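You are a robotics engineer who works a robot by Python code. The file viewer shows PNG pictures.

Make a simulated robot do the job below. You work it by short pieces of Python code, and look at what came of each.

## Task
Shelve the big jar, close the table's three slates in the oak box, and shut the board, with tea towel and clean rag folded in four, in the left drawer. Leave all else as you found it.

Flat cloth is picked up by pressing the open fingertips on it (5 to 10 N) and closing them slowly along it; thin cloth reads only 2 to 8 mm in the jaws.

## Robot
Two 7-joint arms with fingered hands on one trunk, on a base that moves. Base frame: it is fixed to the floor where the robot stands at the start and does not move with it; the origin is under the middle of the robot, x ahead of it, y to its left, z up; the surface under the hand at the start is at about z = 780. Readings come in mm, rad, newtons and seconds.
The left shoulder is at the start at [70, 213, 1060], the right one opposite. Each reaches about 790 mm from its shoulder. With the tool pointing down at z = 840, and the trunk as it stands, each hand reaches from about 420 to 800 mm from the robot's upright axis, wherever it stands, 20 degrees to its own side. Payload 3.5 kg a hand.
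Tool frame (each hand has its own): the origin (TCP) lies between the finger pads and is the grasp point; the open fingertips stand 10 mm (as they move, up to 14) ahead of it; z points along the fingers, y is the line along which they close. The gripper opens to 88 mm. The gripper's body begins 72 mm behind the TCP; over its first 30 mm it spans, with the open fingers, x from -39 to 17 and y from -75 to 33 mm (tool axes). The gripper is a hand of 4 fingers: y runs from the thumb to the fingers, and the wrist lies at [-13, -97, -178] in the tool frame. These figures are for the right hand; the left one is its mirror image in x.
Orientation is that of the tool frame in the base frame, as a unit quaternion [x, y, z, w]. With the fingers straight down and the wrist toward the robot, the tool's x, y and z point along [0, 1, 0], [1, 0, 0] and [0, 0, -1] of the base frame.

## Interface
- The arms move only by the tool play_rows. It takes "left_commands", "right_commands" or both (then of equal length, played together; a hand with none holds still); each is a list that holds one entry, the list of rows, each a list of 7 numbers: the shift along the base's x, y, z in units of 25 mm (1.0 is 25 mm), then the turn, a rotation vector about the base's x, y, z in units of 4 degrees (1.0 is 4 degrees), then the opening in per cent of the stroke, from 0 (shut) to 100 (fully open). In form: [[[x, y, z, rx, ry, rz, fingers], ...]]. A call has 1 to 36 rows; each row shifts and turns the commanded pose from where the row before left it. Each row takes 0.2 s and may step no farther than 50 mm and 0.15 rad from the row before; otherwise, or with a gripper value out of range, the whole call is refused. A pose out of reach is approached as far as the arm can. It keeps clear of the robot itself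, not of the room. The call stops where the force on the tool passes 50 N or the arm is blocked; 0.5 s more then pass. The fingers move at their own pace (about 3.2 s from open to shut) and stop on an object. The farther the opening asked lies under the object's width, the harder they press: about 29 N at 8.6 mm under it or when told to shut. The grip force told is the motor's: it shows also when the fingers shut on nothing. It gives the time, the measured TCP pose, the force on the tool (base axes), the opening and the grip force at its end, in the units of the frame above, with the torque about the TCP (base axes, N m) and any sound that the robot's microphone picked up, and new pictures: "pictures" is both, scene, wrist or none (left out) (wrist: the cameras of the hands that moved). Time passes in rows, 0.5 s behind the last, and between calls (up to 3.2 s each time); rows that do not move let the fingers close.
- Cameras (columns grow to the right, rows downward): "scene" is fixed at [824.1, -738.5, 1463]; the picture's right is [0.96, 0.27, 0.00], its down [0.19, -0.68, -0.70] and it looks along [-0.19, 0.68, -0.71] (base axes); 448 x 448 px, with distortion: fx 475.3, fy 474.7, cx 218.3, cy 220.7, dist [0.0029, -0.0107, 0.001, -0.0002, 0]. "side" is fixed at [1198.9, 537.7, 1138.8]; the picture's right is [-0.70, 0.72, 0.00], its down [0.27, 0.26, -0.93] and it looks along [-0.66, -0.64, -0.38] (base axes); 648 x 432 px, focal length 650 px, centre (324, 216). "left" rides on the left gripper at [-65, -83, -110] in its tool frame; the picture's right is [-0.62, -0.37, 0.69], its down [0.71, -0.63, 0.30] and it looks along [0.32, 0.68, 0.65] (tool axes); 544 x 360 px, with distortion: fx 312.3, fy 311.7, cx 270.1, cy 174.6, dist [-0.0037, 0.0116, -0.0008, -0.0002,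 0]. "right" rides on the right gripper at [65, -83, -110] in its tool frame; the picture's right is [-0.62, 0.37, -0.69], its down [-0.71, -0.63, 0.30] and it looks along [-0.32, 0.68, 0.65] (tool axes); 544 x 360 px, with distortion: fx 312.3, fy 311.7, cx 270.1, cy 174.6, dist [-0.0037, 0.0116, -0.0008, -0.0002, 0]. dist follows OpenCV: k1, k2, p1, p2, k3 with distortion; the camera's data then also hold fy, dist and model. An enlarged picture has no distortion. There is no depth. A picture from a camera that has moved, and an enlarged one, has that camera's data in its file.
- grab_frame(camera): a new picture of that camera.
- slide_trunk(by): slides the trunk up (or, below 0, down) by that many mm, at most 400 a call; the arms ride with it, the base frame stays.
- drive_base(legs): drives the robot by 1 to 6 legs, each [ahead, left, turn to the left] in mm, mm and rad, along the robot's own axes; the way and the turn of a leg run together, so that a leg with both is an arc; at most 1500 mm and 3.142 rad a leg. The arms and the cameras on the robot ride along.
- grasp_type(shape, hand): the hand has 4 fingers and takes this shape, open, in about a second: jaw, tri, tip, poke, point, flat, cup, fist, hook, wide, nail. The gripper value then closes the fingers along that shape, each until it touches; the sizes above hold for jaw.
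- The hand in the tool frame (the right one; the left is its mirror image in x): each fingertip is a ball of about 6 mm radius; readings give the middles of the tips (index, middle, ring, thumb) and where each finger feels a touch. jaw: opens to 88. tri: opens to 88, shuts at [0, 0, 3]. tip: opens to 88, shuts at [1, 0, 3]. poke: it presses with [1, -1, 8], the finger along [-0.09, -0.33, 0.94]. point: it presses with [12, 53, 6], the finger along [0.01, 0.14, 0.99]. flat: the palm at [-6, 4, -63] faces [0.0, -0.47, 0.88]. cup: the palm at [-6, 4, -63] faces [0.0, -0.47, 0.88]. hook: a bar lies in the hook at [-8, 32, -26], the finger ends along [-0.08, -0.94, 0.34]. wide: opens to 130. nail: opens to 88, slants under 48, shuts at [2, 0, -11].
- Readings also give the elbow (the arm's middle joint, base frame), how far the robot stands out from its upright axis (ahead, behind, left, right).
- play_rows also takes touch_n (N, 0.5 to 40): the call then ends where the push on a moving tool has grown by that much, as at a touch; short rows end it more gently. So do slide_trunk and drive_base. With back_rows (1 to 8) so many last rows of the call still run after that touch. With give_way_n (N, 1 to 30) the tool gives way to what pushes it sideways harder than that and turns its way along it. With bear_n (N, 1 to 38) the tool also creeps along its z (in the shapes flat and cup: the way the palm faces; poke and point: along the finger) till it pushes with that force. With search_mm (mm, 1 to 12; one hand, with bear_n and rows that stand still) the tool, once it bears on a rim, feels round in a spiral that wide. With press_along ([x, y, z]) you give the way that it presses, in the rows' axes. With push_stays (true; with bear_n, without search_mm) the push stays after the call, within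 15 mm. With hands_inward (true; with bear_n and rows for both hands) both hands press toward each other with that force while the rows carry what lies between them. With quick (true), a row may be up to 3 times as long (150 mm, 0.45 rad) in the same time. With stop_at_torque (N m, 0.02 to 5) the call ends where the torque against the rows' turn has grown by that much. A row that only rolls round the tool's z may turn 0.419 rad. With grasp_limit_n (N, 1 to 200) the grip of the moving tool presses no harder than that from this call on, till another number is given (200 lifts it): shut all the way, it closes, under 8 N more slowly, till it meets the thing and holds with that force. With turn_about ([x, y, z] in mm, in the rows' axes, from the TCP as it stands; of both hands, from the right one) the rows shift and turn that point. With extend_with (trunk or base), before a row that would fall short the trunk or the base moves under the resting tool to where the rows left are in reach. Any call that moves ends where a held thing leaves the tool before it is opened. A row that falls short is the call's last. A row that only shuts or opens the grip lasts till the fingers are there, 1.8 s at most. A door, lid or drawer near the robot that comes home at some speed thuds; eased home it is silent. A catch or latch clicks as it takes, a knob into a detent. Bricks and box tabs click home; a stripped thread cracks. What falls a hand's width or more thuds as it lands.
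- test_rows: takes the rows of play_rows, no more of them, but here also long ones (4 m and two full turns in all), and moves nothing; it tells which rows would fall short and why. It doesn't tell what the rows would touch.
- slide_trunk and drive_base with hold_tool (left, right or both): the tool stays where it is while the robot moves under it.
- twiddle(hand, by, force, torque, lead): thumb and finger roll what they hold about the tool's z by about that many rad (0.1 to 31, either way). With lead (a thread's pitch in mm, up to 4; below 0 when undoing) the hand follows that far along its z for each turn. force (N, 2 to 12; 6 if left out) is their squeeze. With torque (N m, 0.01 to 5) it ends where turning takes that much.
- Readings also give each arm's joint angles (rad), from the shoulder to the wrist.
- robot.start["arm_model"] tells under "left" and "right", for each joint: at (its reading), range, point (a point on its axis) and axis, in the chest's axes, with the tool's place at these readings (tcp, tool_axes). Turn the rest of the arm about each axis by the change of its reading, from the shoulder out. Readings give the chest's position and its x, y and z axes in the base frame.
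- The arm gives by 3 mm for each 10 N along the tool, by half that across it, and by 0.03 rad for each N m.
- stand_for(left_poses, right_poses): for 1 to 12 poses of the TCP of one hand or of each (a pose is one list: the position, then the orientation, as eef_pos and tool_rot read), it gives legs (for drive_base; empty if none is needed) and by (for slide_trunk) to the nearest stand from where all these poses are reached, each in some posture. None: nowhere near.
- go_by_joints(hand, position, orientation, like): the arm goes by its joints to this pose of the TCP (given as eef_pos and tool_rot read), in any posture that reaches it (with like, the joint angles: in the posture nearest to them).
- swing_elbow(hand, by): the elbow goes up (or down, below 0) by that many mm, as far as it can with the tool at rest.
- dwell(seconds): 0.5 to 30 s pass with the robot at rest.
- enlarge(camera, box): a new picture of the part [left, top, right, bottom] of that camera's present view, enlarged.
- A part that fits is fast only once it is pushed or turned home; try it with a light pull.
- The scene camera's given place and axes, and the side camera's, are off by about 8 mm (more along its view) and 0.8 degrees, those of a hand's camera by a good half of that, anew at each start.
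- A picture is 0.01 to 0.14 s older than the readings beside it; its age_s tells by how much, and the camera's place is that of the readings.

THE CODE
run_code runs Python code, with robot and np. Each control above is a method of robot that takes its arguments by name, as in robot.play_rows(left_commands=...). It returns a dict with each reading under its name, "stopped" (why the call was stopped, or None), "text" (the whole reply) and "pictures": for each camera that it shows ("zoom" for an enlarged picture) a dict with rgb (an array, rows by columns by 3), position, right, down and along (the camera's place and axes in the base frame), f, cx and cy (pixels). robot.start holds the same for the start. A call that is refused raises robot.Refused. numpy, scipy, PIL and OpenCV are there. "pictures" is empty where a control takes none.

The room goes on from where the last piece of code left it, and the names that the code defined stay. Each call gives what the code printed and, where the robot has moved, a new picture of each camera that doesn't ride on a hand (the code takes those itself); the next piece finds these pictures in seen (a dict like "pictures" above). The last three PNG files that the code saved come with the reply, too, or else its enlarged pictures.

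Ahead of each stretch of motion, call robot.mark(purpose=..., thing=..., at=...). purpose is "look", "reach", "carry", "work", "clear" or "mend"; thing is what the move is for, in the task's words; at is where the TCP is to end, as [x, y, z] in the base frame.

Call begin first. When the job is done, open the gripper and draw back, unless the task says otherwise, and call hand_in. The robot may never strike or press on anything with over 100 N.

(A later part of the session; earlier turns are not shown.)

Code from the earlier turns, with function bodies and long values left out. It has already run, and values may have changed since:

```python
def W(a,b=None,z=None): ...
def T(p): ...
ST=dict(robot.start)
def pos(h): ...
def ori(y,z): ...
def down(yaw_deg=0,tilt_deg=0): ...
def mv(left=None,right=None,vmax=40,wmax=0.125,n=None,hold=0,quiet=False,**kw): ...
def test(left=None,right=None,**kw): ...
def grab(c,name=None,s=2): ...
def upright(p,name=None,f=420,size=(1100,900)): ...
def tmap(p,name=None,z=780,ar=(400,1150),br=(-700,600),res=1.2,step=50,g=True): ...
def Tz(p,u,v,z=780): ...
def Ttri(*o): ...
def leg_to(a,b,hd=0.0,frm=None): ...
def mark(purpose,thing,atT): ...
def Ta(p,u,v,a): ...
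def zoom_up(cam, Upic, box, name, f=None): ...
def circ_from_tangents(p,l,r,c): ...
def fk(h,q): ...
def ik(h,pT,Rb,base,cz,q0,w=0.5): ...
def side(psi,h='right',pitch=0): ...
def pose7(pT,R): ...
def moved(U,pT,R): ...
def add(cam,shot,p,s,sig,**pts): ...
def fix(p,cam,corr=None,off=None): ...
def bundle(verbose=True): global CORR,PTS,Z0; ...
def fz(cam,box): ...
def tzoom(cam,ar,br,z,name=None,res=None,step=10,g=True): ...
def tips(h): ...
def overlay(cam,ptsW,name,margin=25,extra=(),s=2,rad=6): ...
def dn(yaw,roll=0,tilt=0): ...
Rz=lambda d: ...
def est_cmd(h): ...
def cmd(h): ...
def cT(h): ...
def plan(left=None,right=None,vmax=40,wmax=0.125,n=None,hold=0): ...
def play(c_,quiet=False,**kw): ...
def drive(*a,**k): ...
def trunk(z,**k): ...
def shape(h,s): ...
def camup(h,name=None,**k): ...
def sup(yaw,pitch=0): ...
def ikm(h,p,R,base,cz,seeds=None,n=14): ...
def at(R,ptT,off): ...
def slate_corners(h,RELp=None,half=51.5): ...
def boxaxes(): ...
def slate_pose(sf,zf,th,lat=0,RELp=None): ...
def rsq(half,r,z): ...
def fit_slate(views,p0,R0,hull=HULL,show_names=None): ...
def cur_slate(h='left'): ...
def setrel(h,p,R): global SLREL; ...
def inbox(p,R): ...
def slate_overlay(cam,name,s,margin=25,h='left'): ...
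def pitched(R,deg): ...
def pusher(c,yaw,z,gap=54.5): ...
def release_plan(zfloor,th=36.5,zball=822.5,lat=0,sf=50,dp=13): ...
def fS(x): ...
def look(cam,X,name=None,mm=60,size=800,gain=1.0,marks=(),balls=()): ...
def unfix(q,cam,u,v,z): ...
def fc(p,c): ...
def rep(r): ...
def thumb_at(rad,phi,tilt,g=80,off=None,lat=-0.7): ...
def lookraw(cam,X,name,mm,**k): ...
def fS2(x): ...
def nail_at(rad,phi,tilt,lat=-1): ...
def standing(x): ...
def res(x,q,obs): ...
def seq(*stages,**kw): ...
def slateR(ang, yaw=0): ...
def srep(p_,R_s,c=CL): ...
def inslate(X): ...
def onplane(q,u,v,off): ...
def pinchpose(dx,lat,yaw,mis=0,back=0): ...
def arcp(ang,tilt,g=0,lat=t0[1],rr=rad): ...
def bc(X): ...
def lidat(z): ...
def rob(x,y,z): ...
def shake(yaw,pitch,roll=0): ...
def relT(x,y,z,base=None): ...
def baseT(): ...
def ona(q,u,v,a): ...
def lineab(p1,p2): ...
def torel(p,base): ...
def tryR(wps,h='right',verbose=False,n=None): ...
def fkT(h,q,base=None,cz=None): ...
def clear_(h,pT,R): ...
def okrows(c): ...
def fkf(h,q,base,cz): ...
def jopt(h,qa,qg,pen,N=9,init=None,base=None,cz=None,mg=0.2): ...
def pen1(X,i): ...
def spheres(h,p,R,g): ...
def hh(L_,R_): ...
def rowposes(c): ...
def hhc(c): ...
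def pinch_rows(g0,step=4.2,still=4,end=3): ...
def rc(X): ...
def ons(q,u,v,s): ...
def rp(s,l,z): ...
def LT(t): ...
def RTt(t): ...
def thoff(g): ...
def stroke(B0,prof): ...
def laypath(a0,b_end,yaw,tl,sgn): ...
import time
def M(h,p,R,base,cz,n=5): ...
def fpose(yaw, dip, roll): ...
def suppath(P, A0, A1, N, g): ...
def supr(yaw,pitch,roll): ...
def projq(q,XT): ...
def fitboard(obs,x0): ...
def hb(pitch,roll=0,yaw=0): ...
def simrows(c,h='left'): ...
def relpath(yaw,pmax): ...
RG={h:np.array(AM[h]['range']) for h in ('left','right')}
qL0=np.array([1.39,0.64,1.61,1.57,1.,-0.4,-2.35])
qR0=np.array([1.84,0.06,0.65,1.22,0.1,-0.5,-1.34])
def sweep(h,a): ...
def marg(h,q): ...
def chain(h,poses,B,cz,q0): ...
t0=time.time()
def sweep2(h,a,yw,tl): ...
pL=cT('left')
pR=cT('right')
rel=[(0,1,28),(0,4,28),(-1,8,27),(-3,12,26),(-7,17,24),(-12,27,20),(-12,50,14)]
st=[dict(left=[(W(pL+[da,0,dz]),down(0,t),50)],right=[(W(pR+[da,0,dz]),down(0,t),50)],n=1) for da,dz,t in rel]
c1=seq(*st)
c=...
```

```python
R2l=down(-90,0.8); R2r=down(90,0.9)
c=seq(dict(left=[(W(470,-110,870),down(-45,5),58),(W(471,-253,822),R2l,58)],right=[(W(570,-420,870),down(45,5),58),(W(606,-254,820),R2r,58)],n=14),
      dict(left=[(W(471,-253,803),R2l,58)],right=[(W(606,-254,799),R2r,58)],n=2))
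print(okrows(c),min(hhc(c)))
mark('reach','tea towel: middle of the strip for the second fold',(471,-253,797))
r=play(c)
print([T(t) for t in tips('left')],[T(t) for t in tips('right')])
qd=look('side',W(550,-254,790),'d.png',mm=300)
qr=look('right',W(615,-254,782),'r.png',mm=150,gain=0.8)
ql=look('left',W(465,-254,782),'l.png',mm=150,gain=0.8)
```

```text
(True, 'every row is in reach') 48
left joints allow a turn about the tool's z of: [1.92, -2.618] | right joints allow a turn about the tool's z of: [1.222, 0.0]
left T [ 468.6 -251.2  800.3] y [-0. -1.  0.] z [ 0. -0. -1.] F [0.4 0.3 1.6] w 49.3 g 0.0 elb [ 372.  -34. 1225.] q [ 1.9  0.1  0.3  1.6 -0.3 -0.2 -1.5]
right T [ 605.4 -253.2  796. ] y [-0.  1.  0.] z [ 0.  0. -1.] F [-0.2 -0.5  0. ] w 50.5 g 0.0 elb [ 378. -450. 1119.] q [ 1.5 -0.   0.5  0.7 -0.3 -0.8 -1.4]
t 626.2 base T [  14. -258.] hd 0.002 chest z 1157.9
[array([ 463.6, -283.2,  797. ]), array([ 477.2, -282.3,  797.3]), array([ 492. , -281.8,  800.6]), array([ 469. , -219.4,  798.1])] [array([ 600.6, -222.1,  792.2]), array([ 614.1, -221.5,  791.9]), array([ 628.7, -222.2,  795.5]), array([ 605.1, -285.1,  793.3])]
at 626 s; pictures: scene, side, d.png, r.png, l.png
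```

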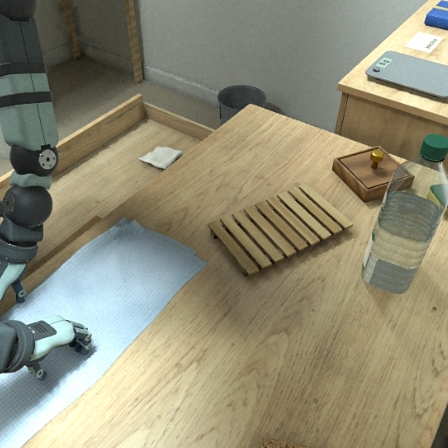

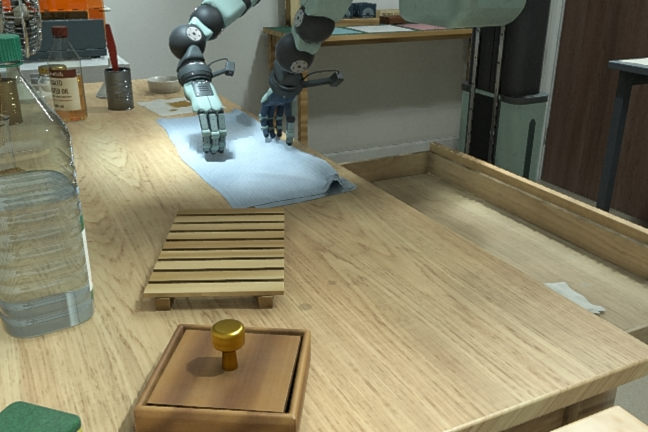

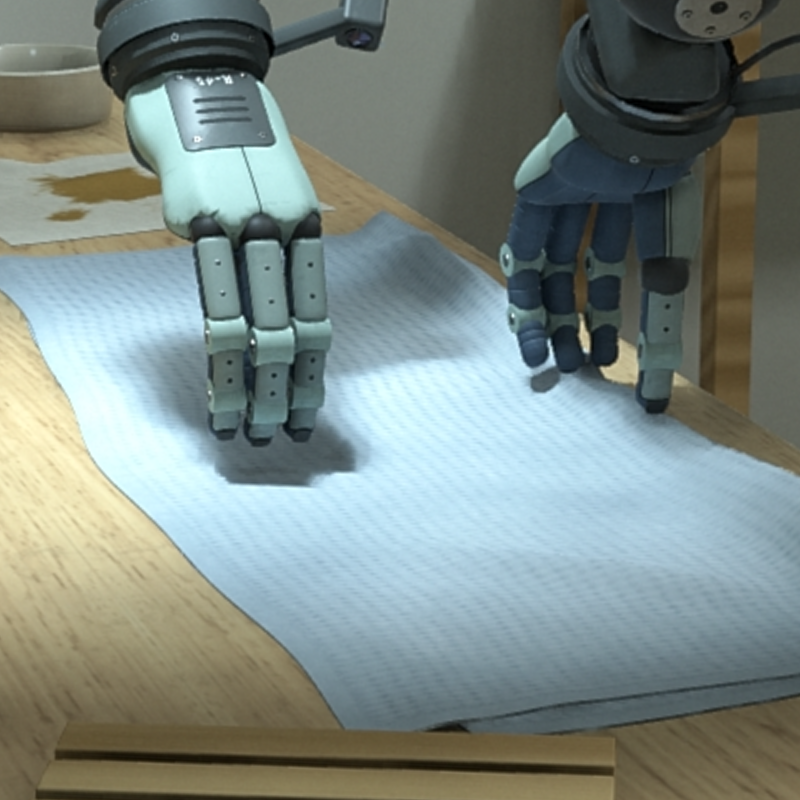

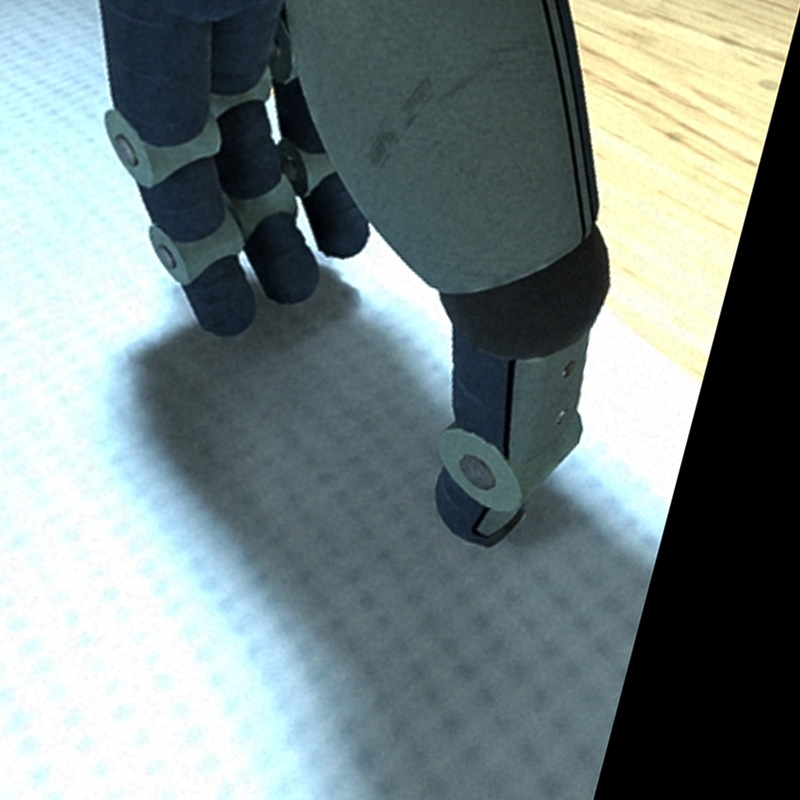

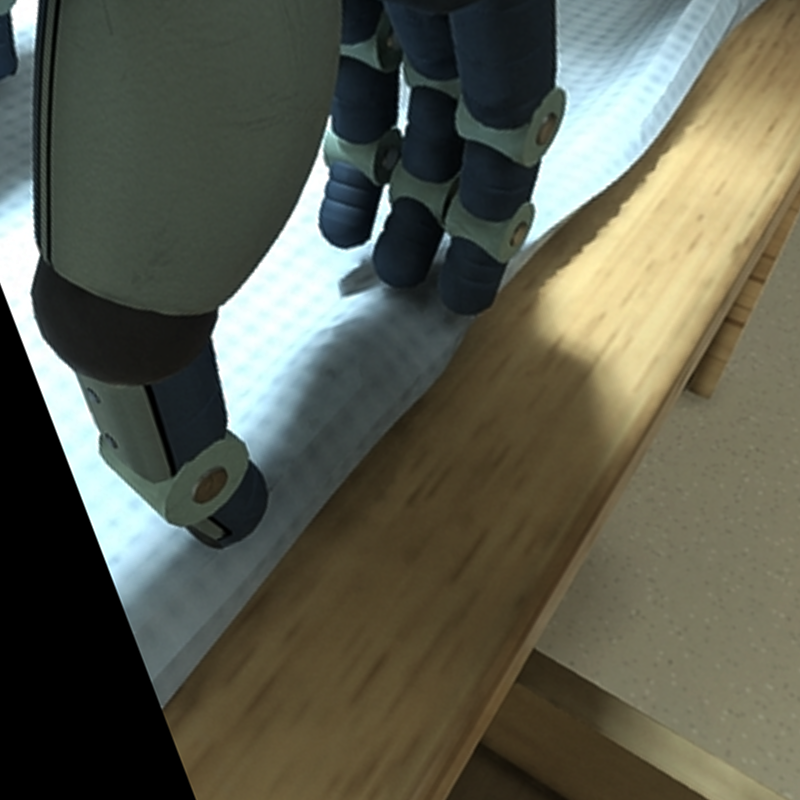

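```python
c=seq(dict(left=[(W(476,-253,809),R2l,58)],right=[(W(611,-254,799),R2r,58)],n=1),dict(left=[(W(488,-253,807),R2l,58)],right=[(W(620,-254,797),R2r,58)],n=1),
      dict(left=[(W(489,-253,798),R2l,58)],right=[(W(620,-254,792),R2r,58)],n=1))
print(okrows(c))
r=play(c)
mark('work','tea towel: pinch up the middle for the second fold',(489,-253,793))
rows=[[0,0,-1/25,0,0,0,58]]+pinch_rows(58)
r=play({'left_commands':[rows],'right_commands':[rows]},bear_n=9)
print([T(t) for t in tips('left')],[T(t) for t in tips('right')])
tzoom('side',(380,760),(-640,120),780,'t_side.png',step=20)
qr=look('right',W(625,-254,785),'r.png',mm=150,gain=0.8)
ql=look('left',W(480,-254,785),'l.png',mm=150,gain=0.8)
```

```text
(True, 'every row is in reach')
left joints allow a turn about the tool's z of: [1.745, -2.269] | right joints allow a turn about the tool's z of: [1.222, 0.0]
left T [ 487.  -251.2  795. ] y [-0. -1.  0.] z [ 0. -0. -1.] F [0.2 0.2 0. ] w 49.3 g 0.1 elb [ 375.  -37. 1214.] q [ 1.9  0.1  0.3  1.5 -0.3 -0.3 -1.4]
right T [ 620.1 -253.8  788.8] y [-0.  1.  0.] z [ 0.  0. -1.] F [-0.  -0.2  0.1] w 50.5 g 0.1 elb [ 366. -429. 1075.] q [ 1.4 -0.1  0.5  0.3 -0.2 -1.  -1.4]
t 627.3 base T [  14. -258.] hd 0.002 chest z 1157.9
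left joints allow a turn about the tool's z of: [1.745, -2.094] | right joints allow a turn about the tool's z of: [0.0, 0.0]
left T [ 488.2 -252.2  790.7] y [-0. -1.  0.] z [ 0. -0. -1.] F [ 1.5  0.2 10.4] w 8.5 g 29.0 elb [ 376.  -38. 1208.] q [ 1.8  0.1  0.3  1.5 -0.3 -0.3 -1.4]
right T [ 619.8 -252.9  785.3] y [-0.  1.  0.] z [ 0.  0. -1.] F [-0.3 -0.   9.9] w 9.2 g 29.7 elb [ 359. -415. 1060.] q [ 1.3 -0.1  0.6  0.2 -0.1 -1.1 -1.6]
t 634.8 base T [  14. -258.] hd 0.002 chest z 1158.1
[array([ 480.2, -262.3,  788.8]), array([ 497.5, -261.6,  788.4]), array([ 511.3, -259.3,  789.5]), array([ 485.7, -250.5,  791.6])] [array([ 616.6, -242.9,  783.6]), array([ 629.9, -242.9,  782.8]), array([ 642.9, -245.8,  785.1]), array([ 620.1, -255.4,  785.4])]
at 635 s; pictures: scene, side, t_side.png, r.png, l.png
```

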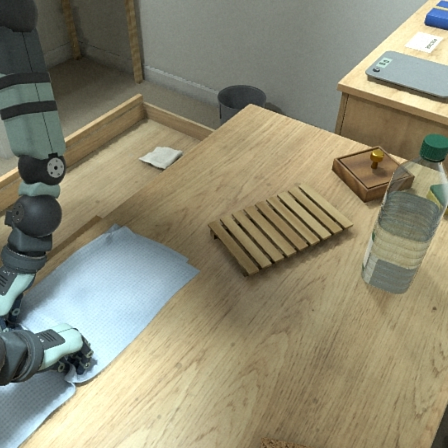

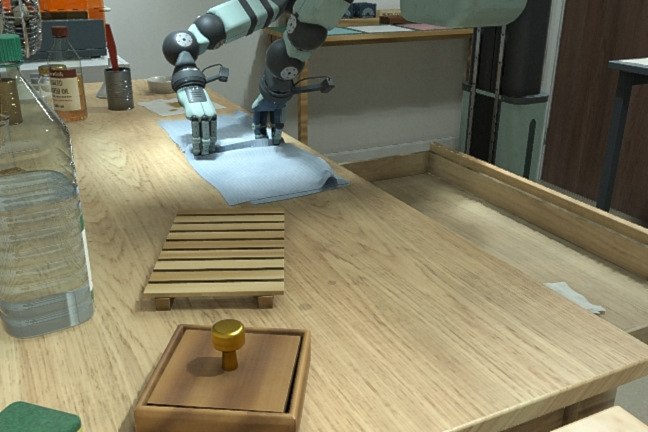

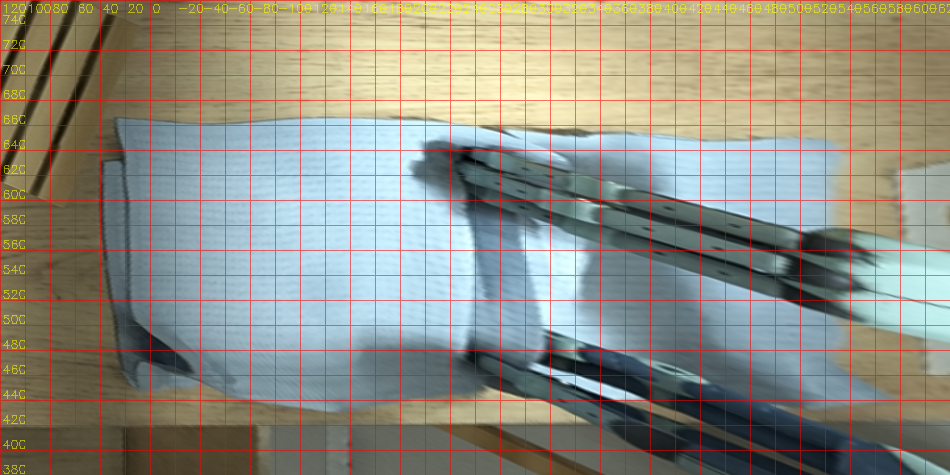

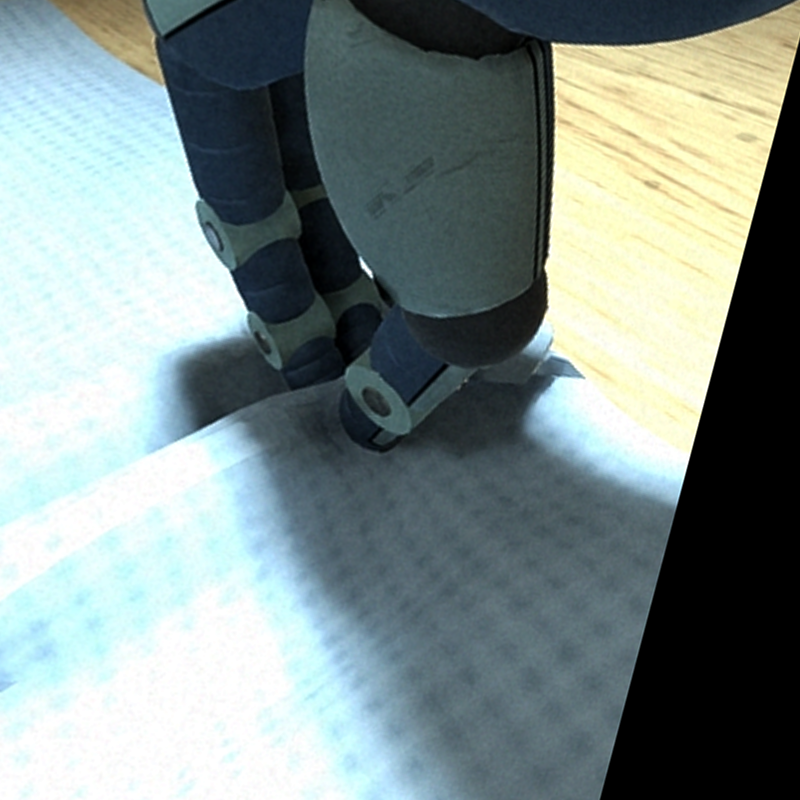

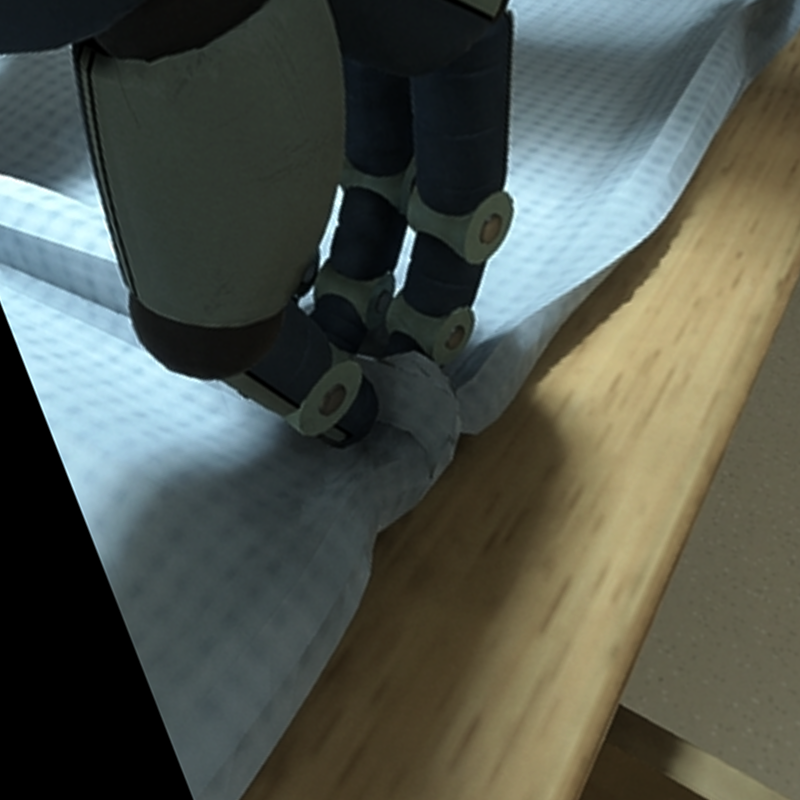

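```python
prof=[(0,850),(0,930),(-10,1010),(-45,1075),(-105,1105),(-164,1105)]
wl=[(W(488+da,-253,z+4),down(-90,1+4*i/5),0) for i,(da,z) in enumerate(prof)]
wr=[(W(620+da+min(i,1),-253.5,z),down(90,1-8*i/5),0) for i,(da,z) in enumerate(prof)]
c=seq(*[dict(left=[a],right=[b],n=3 if i<4 else 2) for i,(a,b) in enumerate(zip(wl,wr))])
print(okrows(c),min(hhc(c)))
```

```text
(True, 'every row is in reach') 43
at 635 s; pictures: scene, side
```

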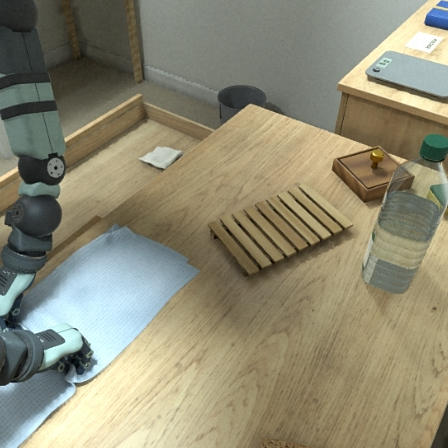

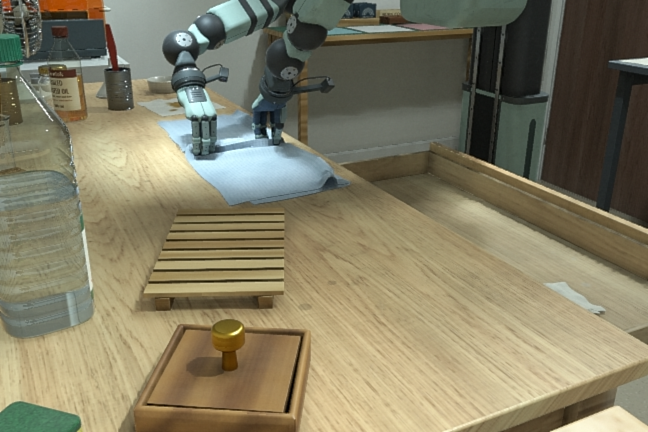

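```python
mark('carry','tea towel: folded in four into the left drawer',(180,165,697))
c=seq(*[dict(left=[a],right=[b],n=3) for a,b in list(zip(wl,wr))[:4]],dict(left=[(W(425,-253,1099),wl[4][1],0)],right=[(W(558,-253.5,1095),wr[4][1],0)],n=1))
r=play(c)
qd=look('side',W(500,-253,930),'d.png',mm=440)
qs=look('scene',W(500,-200,900),'s.png',mm=440)
```

```text
left joints allow a turn about the tool's z of: [1.571, -2.443] | right joints allow a turn about the tool's z of: [1.222, -0.524]
left T [ 422.5 -252.1 1098.4] y [ 0.  -1.   0.1] z [-0.  -0.1 -1. ] F [ 0.6  0.2 -0.5] w 6.7 g 28.7 elb [ 233.   28. 1403.] q [ 2.7  0.3  0.5  1.9 -0.2 -0.6 -1.1]
right T [ 555.3 -254.4 1093.4] y [ 0.   1.  -0.1] z [-0.  -0.1 -1. ] F [-0.6 -0.2 -0.7] w 2.7 g 29.1 elb [ 321. -489. 1338.] q [ 2.3  0.1  0.7  1.2  0.2 -1.  -1.3]
t 638.6 base T [  14. -258.] hd 0.002 chest z 1158.3
at 640 s; pictures: scene, side, d.png, s.png
```

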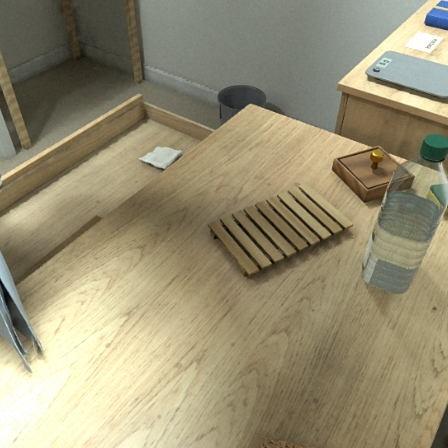

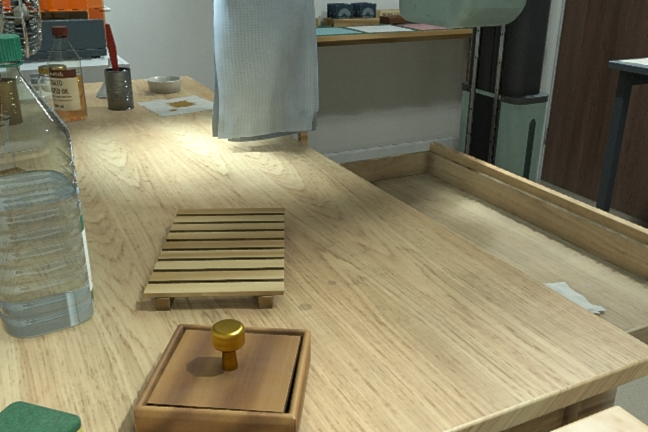

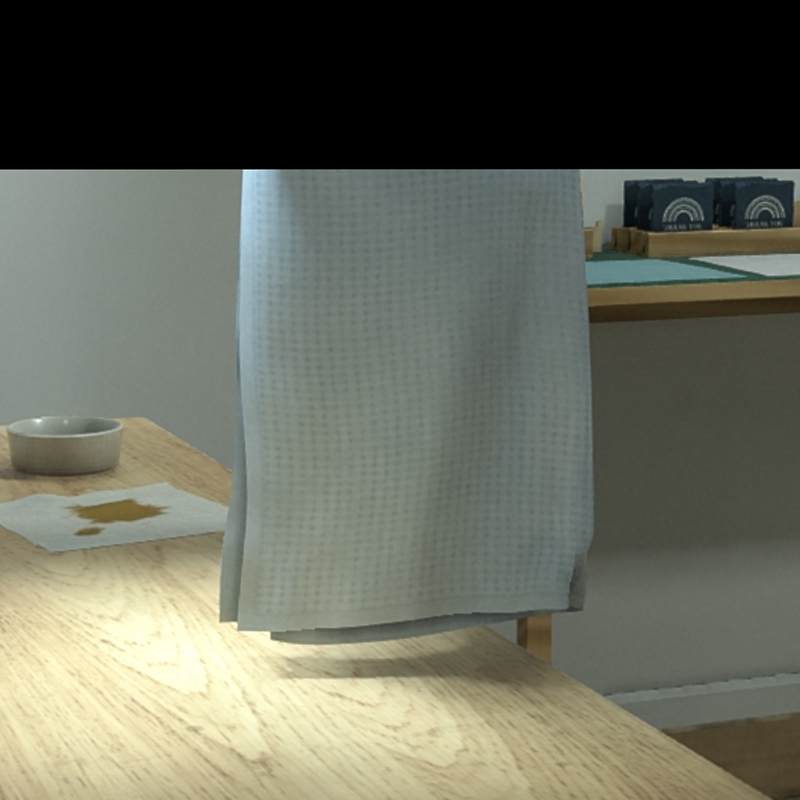

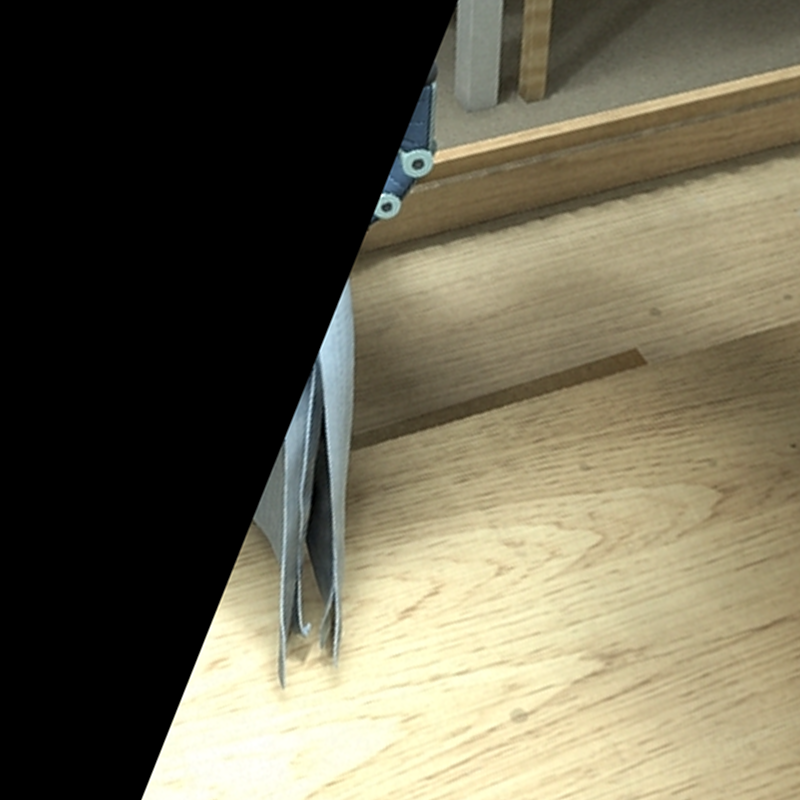

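```python
c=plan(left=[(W(330,-253,1099),down(-90,5),0)],right=[(W(462,-253.5,1095),down(90,-7),0)],n=3)
print(okrows(c)); r=play(c)
r=drive((14-150,-258+66,0.002))
dl=T(pos('left')); dr=T(pos('right'))
c=plan(left=[(W(180,-185,997),down(-92,10),0)],right=[(W(311,-186,993),down(88,-10),0)],n=4)
print(okrows(c)); r=play(c)
qd=look('side',W(250,-185,820),'d.png',mm=440)
```

```text
(True, 'every row is in reach')
left joints allow a turn about the tool's z of: [1.571, -2.967] | right joints allow a turn about the tool's z of: [1.222, -1.745]
left T [ 327.3 -252.6 1098.1] y [ 0.  -1.   0.1] z [-0.  -0.1 -1. ] F [ 0.4  0.1 -0.2] w 6.7 g 29.2 elb [ 182.   59. 1417.] q [ 2.9  0.4  0.6  2.3 -0.2 -0.5 -1. ]
right T [ 460.5 -254.  1092.7] y [ 0.   1.  -0.1] z [-0.  -0.1 -1. ] F [-0.1 -0.1 -0.8] w 2.7 g 29.0 elb [ 274. -525. 1381.] q [ 2.5  0.2  0.8  1.7  0.2 -0.8 -1.2]
t 642.5 base T [  14. -258.] hd 0.002 chest z 1158.3
left T [ 175.8 -184.2 1098.7] y [ 0.  -1.   0.1] z [-0.  -0.1 -1. ] F [ 0.4  0.1 -0.3] w 6.7 g 28.5 elb [  32.  127. 1417.] q [ 2.9  0.4  0.6  2.3 -0.2 -0.5 -1. ]
right T [ 308.9 -185.2 1094.4] y [-0.   1.  -0.1] z [-0.  -0.1 -1. ] F [-0.2 -0.1 -0.8] w 2.7 g 29.1 elb [ 125. -458. 1381.] q [ 2.5  0.2  0.8  1.7  0.2 -0.8 -1.2]
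t 644.6 base T [-134. -194.] hd 0.005 chest z 1158.6
stands out [500.0, 260.0, 390.0, 330.0]
(True, 'every row is in reach')
left joints allow a turn about the tool's z of: [1.571, -0.349] | right joints allow a turn about the tool's z of: [1.222, -1.745]
left T [ 183.2 -185.4  995.8] y [-0.  -1.   0.2] z [-0.  -0.2 -1. ] F [0.2 0.3 0. ] w 6.7 g 29.1 elb [ 115.  131. 1365.] q [ 2.5  0.4  0.5  2.4 -0.2 -0.2 -1.4]
right T [ 313.9 -186.4  991.9] y [ 0.   1.  -0.2] z [-0.  -0.2 -1. ] F [-0.5  0.  -0.9] w 2.7 g 29.4 elb [ 161. -436. 1350.] q [ 2.4  0.2  0.7  1.8  0.2 -0.5 -1.2]
t 647.0 base T [-134. -194.] hd 0.004 chest z 1158.3
at 647 s; pictures: scene, side, d.png
```

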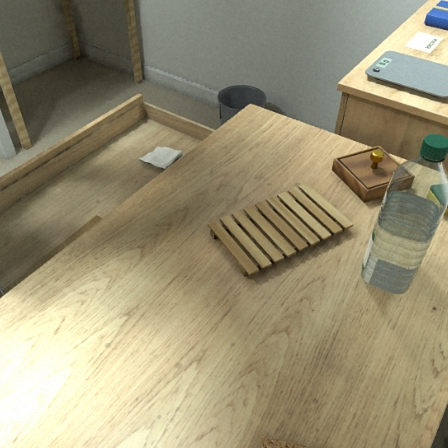

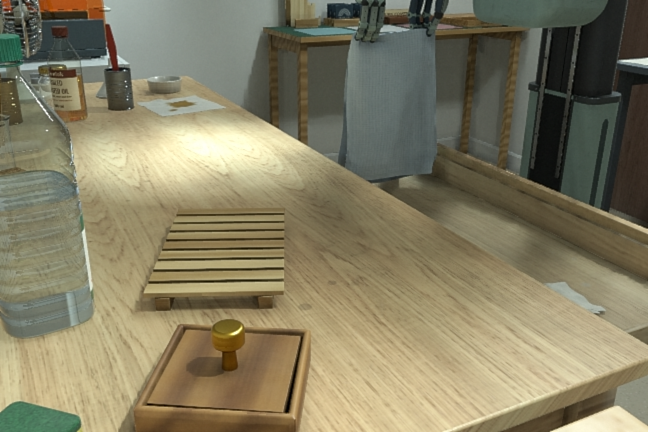

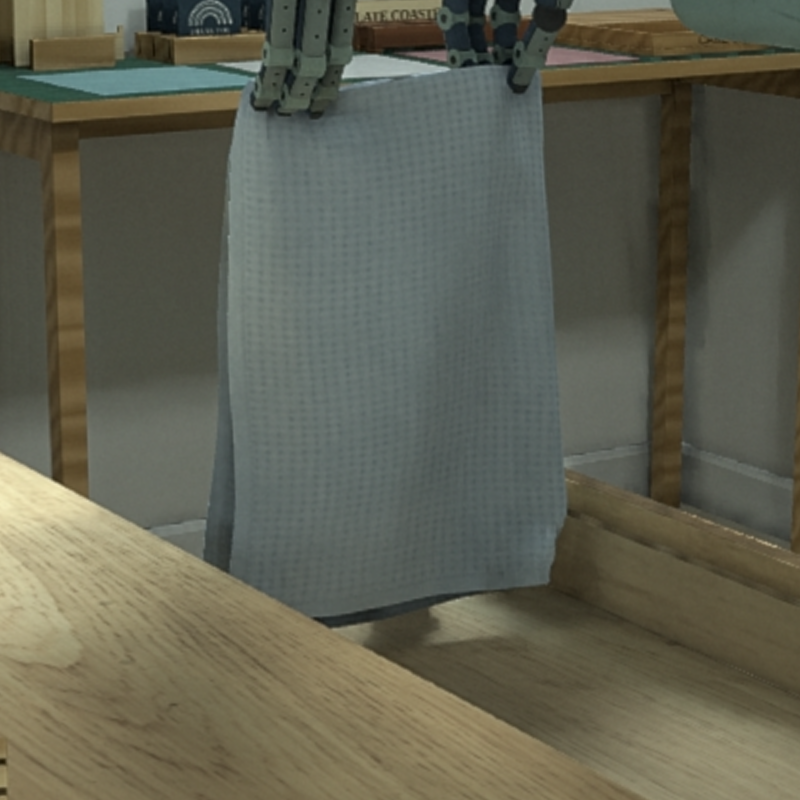

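```python
qL=np.array(ST['left_joint angles']) if 'left_joint angles' in ST else None
print([k for k in ST.keys()][:12])
for bb in (50,75):
    B=(-134,bb,0)
    print(bb,chain('left',[((183,b,z),down(-y,t)) for b,z,y,t in [(-185,996,92,10),(-60,925,90,15),(70,810,90,22),(190,697,90,28)]],B,1158,qL0),chain('right',[((314,b,z),down(y,-t)) for b,z,y,t in [(-185,992,88,10),(-60,921,85,12),(70,806,82,12),(190,695,80,12)]],B,1158,qR0))
```

```text
['stopped', 'text', 'time', 'left_eef_pos', 'left_tool_rot', 'left_contact_force', 'left_torque', 'left_grip_width', 'left_grasp_force', 'left_shape', 'left_fingertips', 'left_joint angles']
50 [0.31, 0.39, 0.42, 0.33] [0.4, 0.63, 0.37, 0.02]
75 [0.23, 0.45, 0.44, 0.35] [0.38, 0.62, 0.42, 0.07]
at 647 s; pictures: none, as the robot has not moved
```

```python
r=drive((-134,90,0.0),hold_tool='both'); print(r['stopped'])
pL=T(pos('left')); pR=T(pos('right'))
SW=[(-155,972,12,88,10),(-115,955,14,87,11),(-72,932,16,86,12),(-30,900,18,85,12),(10,862,20,84,12),(50,822,22,83,12),(88,780,24,82,12),(122,740,26,81,12),(148,712,27,80,12),(165,700,28,80,12),(180,696,28,80,12)]
def swrows(SW,dzl=3):
    return seq(*[dict(left=[(W(184,b+1,z+dzl),down(-90,tl),0)],right=[(W(314,b,z),down(yr,-tr),0)],n=2 if i<9 else 1) for i,(b,z,tl,yr,tr) in enumerate(SW)])
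c=swrows(SW); print(okrows(c),min(hhc(c)))
qd=look('side',W(250,-185,820),'d.png',mm=440)
```

```text
cut short: leg 1
left T [ 183.4 -188.1  996.1] y [-0.  -1.   0.2] z [-0.  -0.2 -1. ] F [ 0.2  0.4 -0.1] w 6.7 g 29.0 elb [ 149.  165. 1340.] q [ 2.3 -0.2  0.9  1.8 -0.1 -0.1 -0.9]
right T [ 314.2 -188.7  991.2] y [ 0.   1.  -0.2] z [-0.  -0.2 -1. ] F [-0.3 -0.1 -0.5] w 2.7 g 29.3 elb [  92. -328. 1354.] q [ 2.6  0.6  0.2  1.9  0.2 -0.8 -1.8]
t 653.9 base T [-139.   40.] hd 0.003 chest z 1158.2
stands out [510.0, 260.0, 280.0, 450.0]
None
(True, 'every row is in reach') 42
at 655 s; pictures: scene, side, d.png
```

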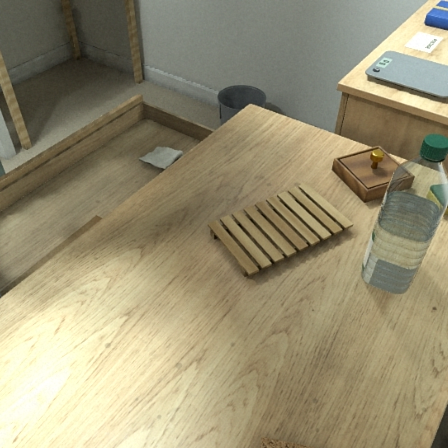

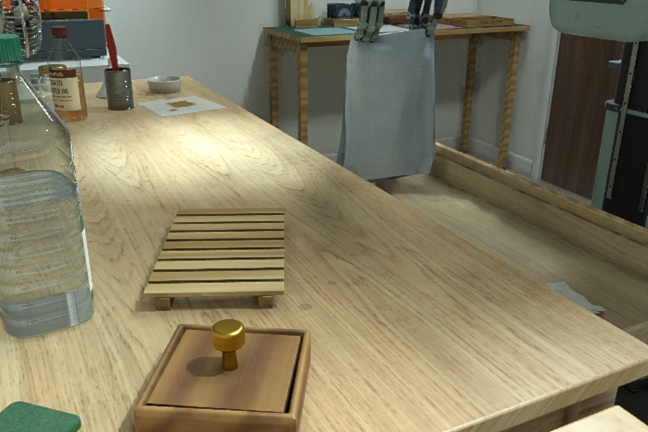

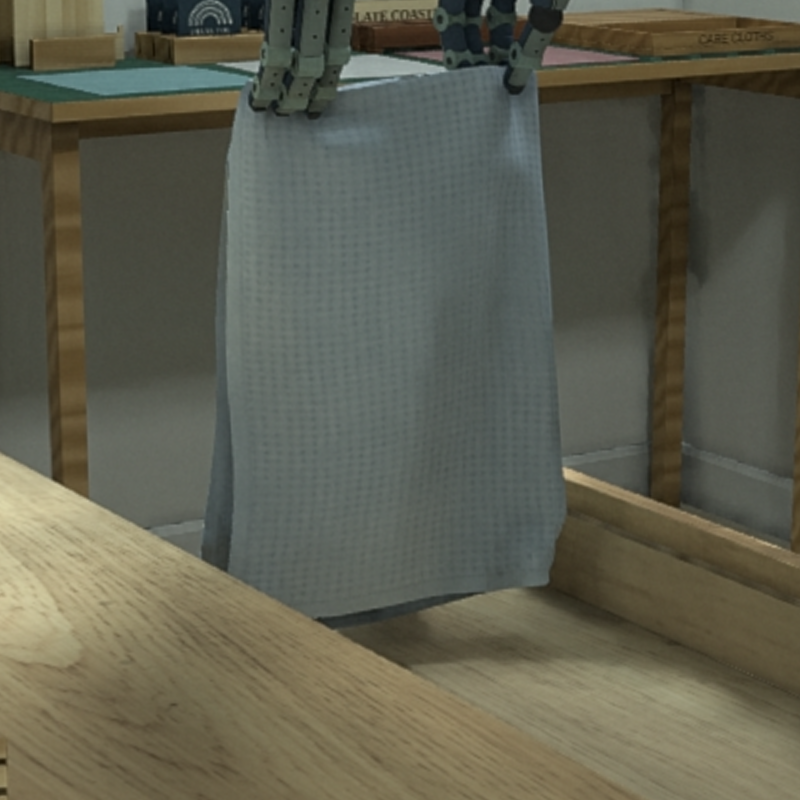

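```python
SW=[(-158,973,11,88,10),(-116,956,12,87,11),(-72,934,14,86,12),(-30,902,15,85,12),(10,864,16,84,12),(50,824,17,83,12),(88,782,18,82,12),(122,742,19,81,12),(148,713,20,80,12),(165,701,20,80,12),(180,697,20,80,12)]
c=swrows(SW); print(okrows(c),min(hhc(c)))
r=play(c)
qs=look('scene',W(250,50,685),'s.png',mm=420)
qd=look('side',W(250,30,690),'d.png',mm=420)
grab('left','l.png',1.6)
```

```text
(True, 'every row is in reach') 39
left joints allow a turn about the tool's z of: [1.745, -1.92] | right joints allow a turn about the tool's z of: [0.873, -0.349]
left T [183.5 183.  700.1] y [-0.  -0.9  0.3] z [ 0.  -0.3 -0.9] F [ 0.1 -0.2  0.5] w 6.6 g 29.2 elb [ 180.  409. 1105.] q [ 1.5  0.6  0.1  1.7 -0.8 -0.3 -2.1]
right T [313.2 182.2 697. ] y [ 0.2  1.  -0.2] z [-0.  -0.2 -1. ] F [-0.4  0.1 -0.2] w 2.7 g 28.7 elb [ 199.  -47. 1105.] q [ 1.5 -0.4  0.6  1.   0.2 -0.3 -1.2]
t 659.6 base T [-139.   40.] hd 0.003 chest z 1159.0
at 660 s; pictures: scene, side, s.png, d.png, l.png
```

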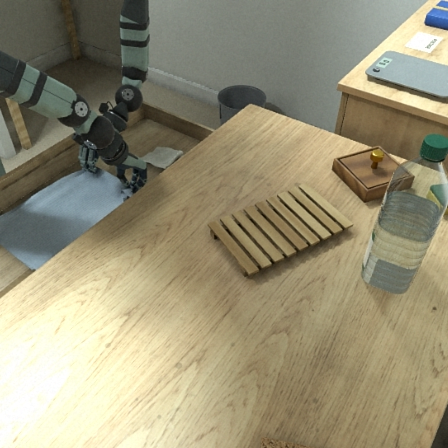

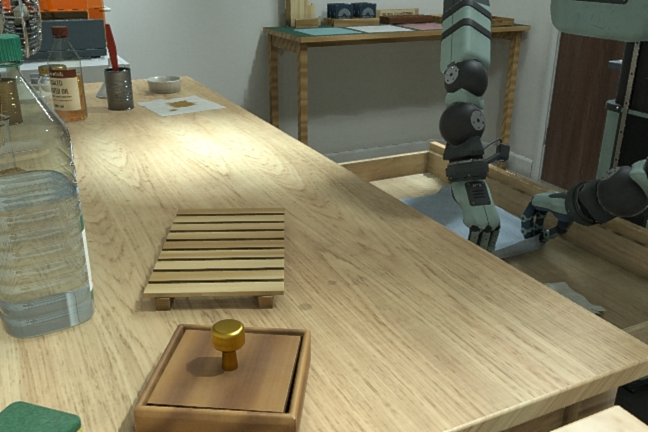

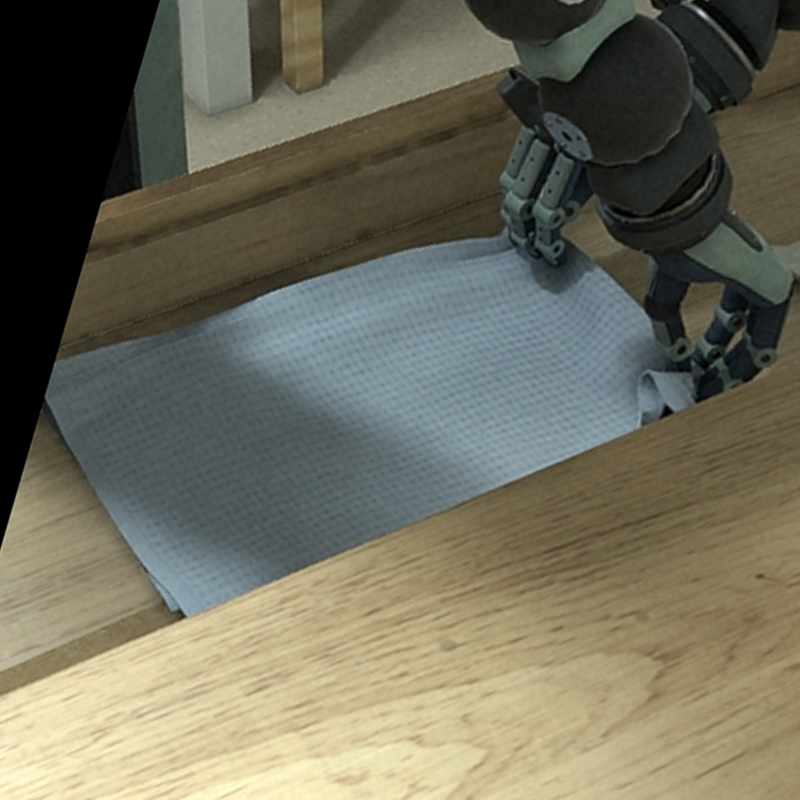

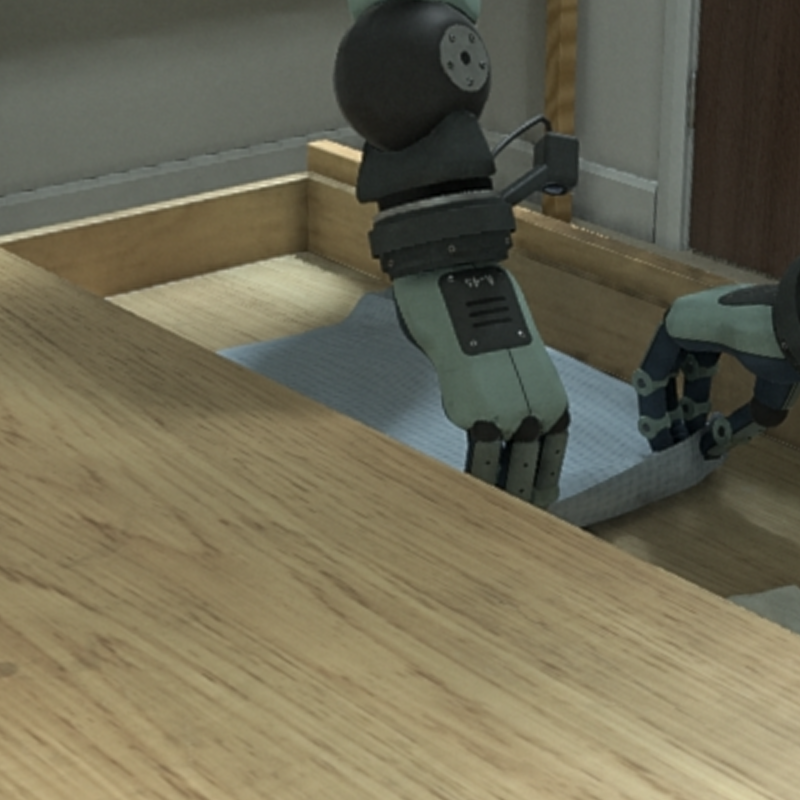

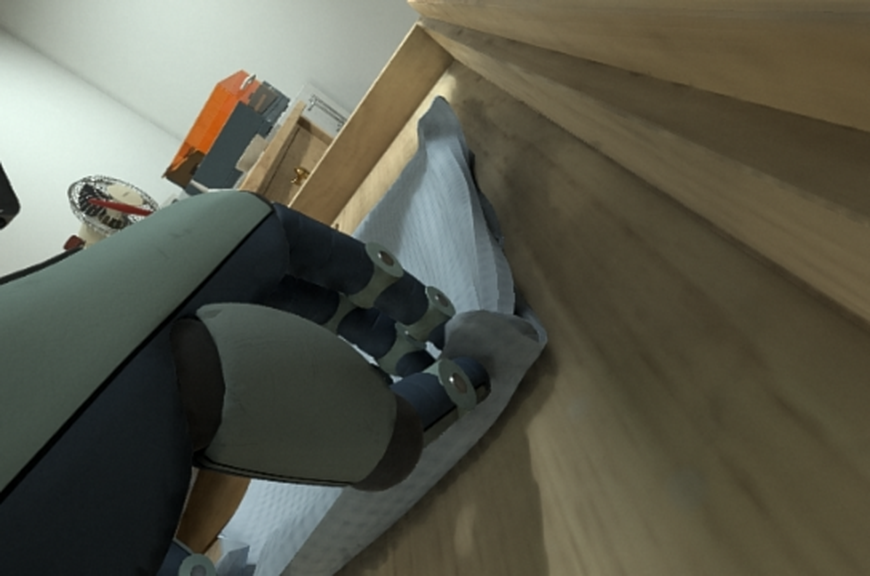

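```python
pL=cT('left'); pR=cT('right')
mark('clear','tea towel: let go in the drawer',pL+[0,20,150])
st=[dict(left=[(W(pL+[0,db,dz]),down(-90,tl),50)],right=[(W(pR+[0,db,dz]),down(80,-tr),50)],n=1) for db,dz,tl,tr in [(0,0,20,12),(1,1,19,12),(3,2,18,11),(6,3,16,10),(10,3,14,9),(15,3,12,8),(21,3,10,7),(28,3,9,6),(36,4,8,5),(44,8,8,5)]]
c=seq(*st); print(okrows(c))
```

```text
(True, 'every row is in reach')
at 660 s; pictures: scene, side
```

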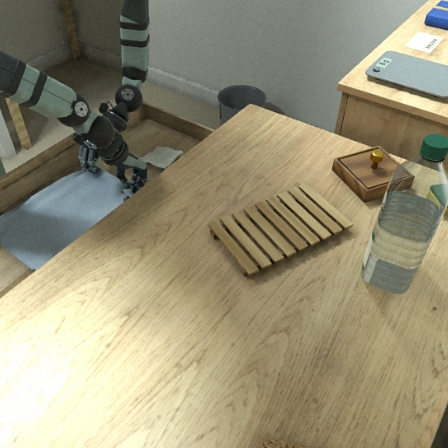

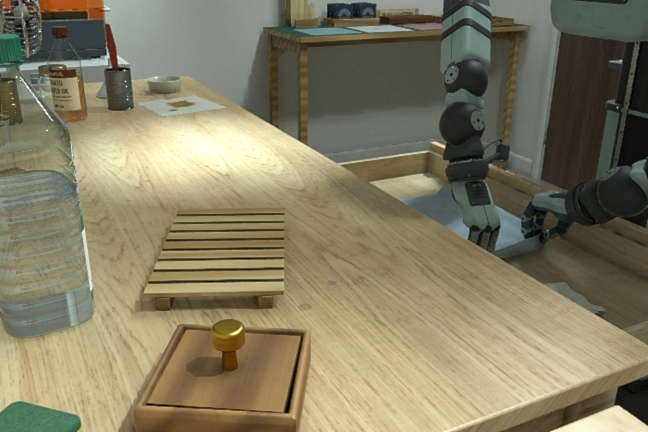

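```python
r=play(c)
qs=look('scene',W(250,160,685),'s.png',mm=300)
qd=look('side',W(240,170,690),'d.png',mm=300)
grab('left','l.png',1.6)
```

```text
left joints allow a turn about the tool's z of: [1.745, -1.92] | right joints allow a turn about the tool's z of: [0.698, -0.175]
left T [183.6 227.  708.3] y [ 0.  -1.   0.1] z [ 0.  -0.1 -1. ] F [0.3 0.  0.2] w 44.0 g 0.1 elb [ 185.  410. 1150.] q [ 1.6  0.6  0.   1.8 -0.6 -0.2 -2.1]
right T [313.9 225.8 705. ] y [ 0.2  1.  -0.1] z [-0.  -0.1 -1. ] F [-0.4 -0.3 -0.4] w 42.1 g 0.0 elb [ 194.  -44. 1088.] q [ 1.4 -0.4  0.7  0.9  0.2 -0.2 -1.3]
t 663.3 base T [-139.   40.] hd 0.003 chest z 1158.8
at 663 s; pictures: scene, side, s.png, d.png, l.png
```

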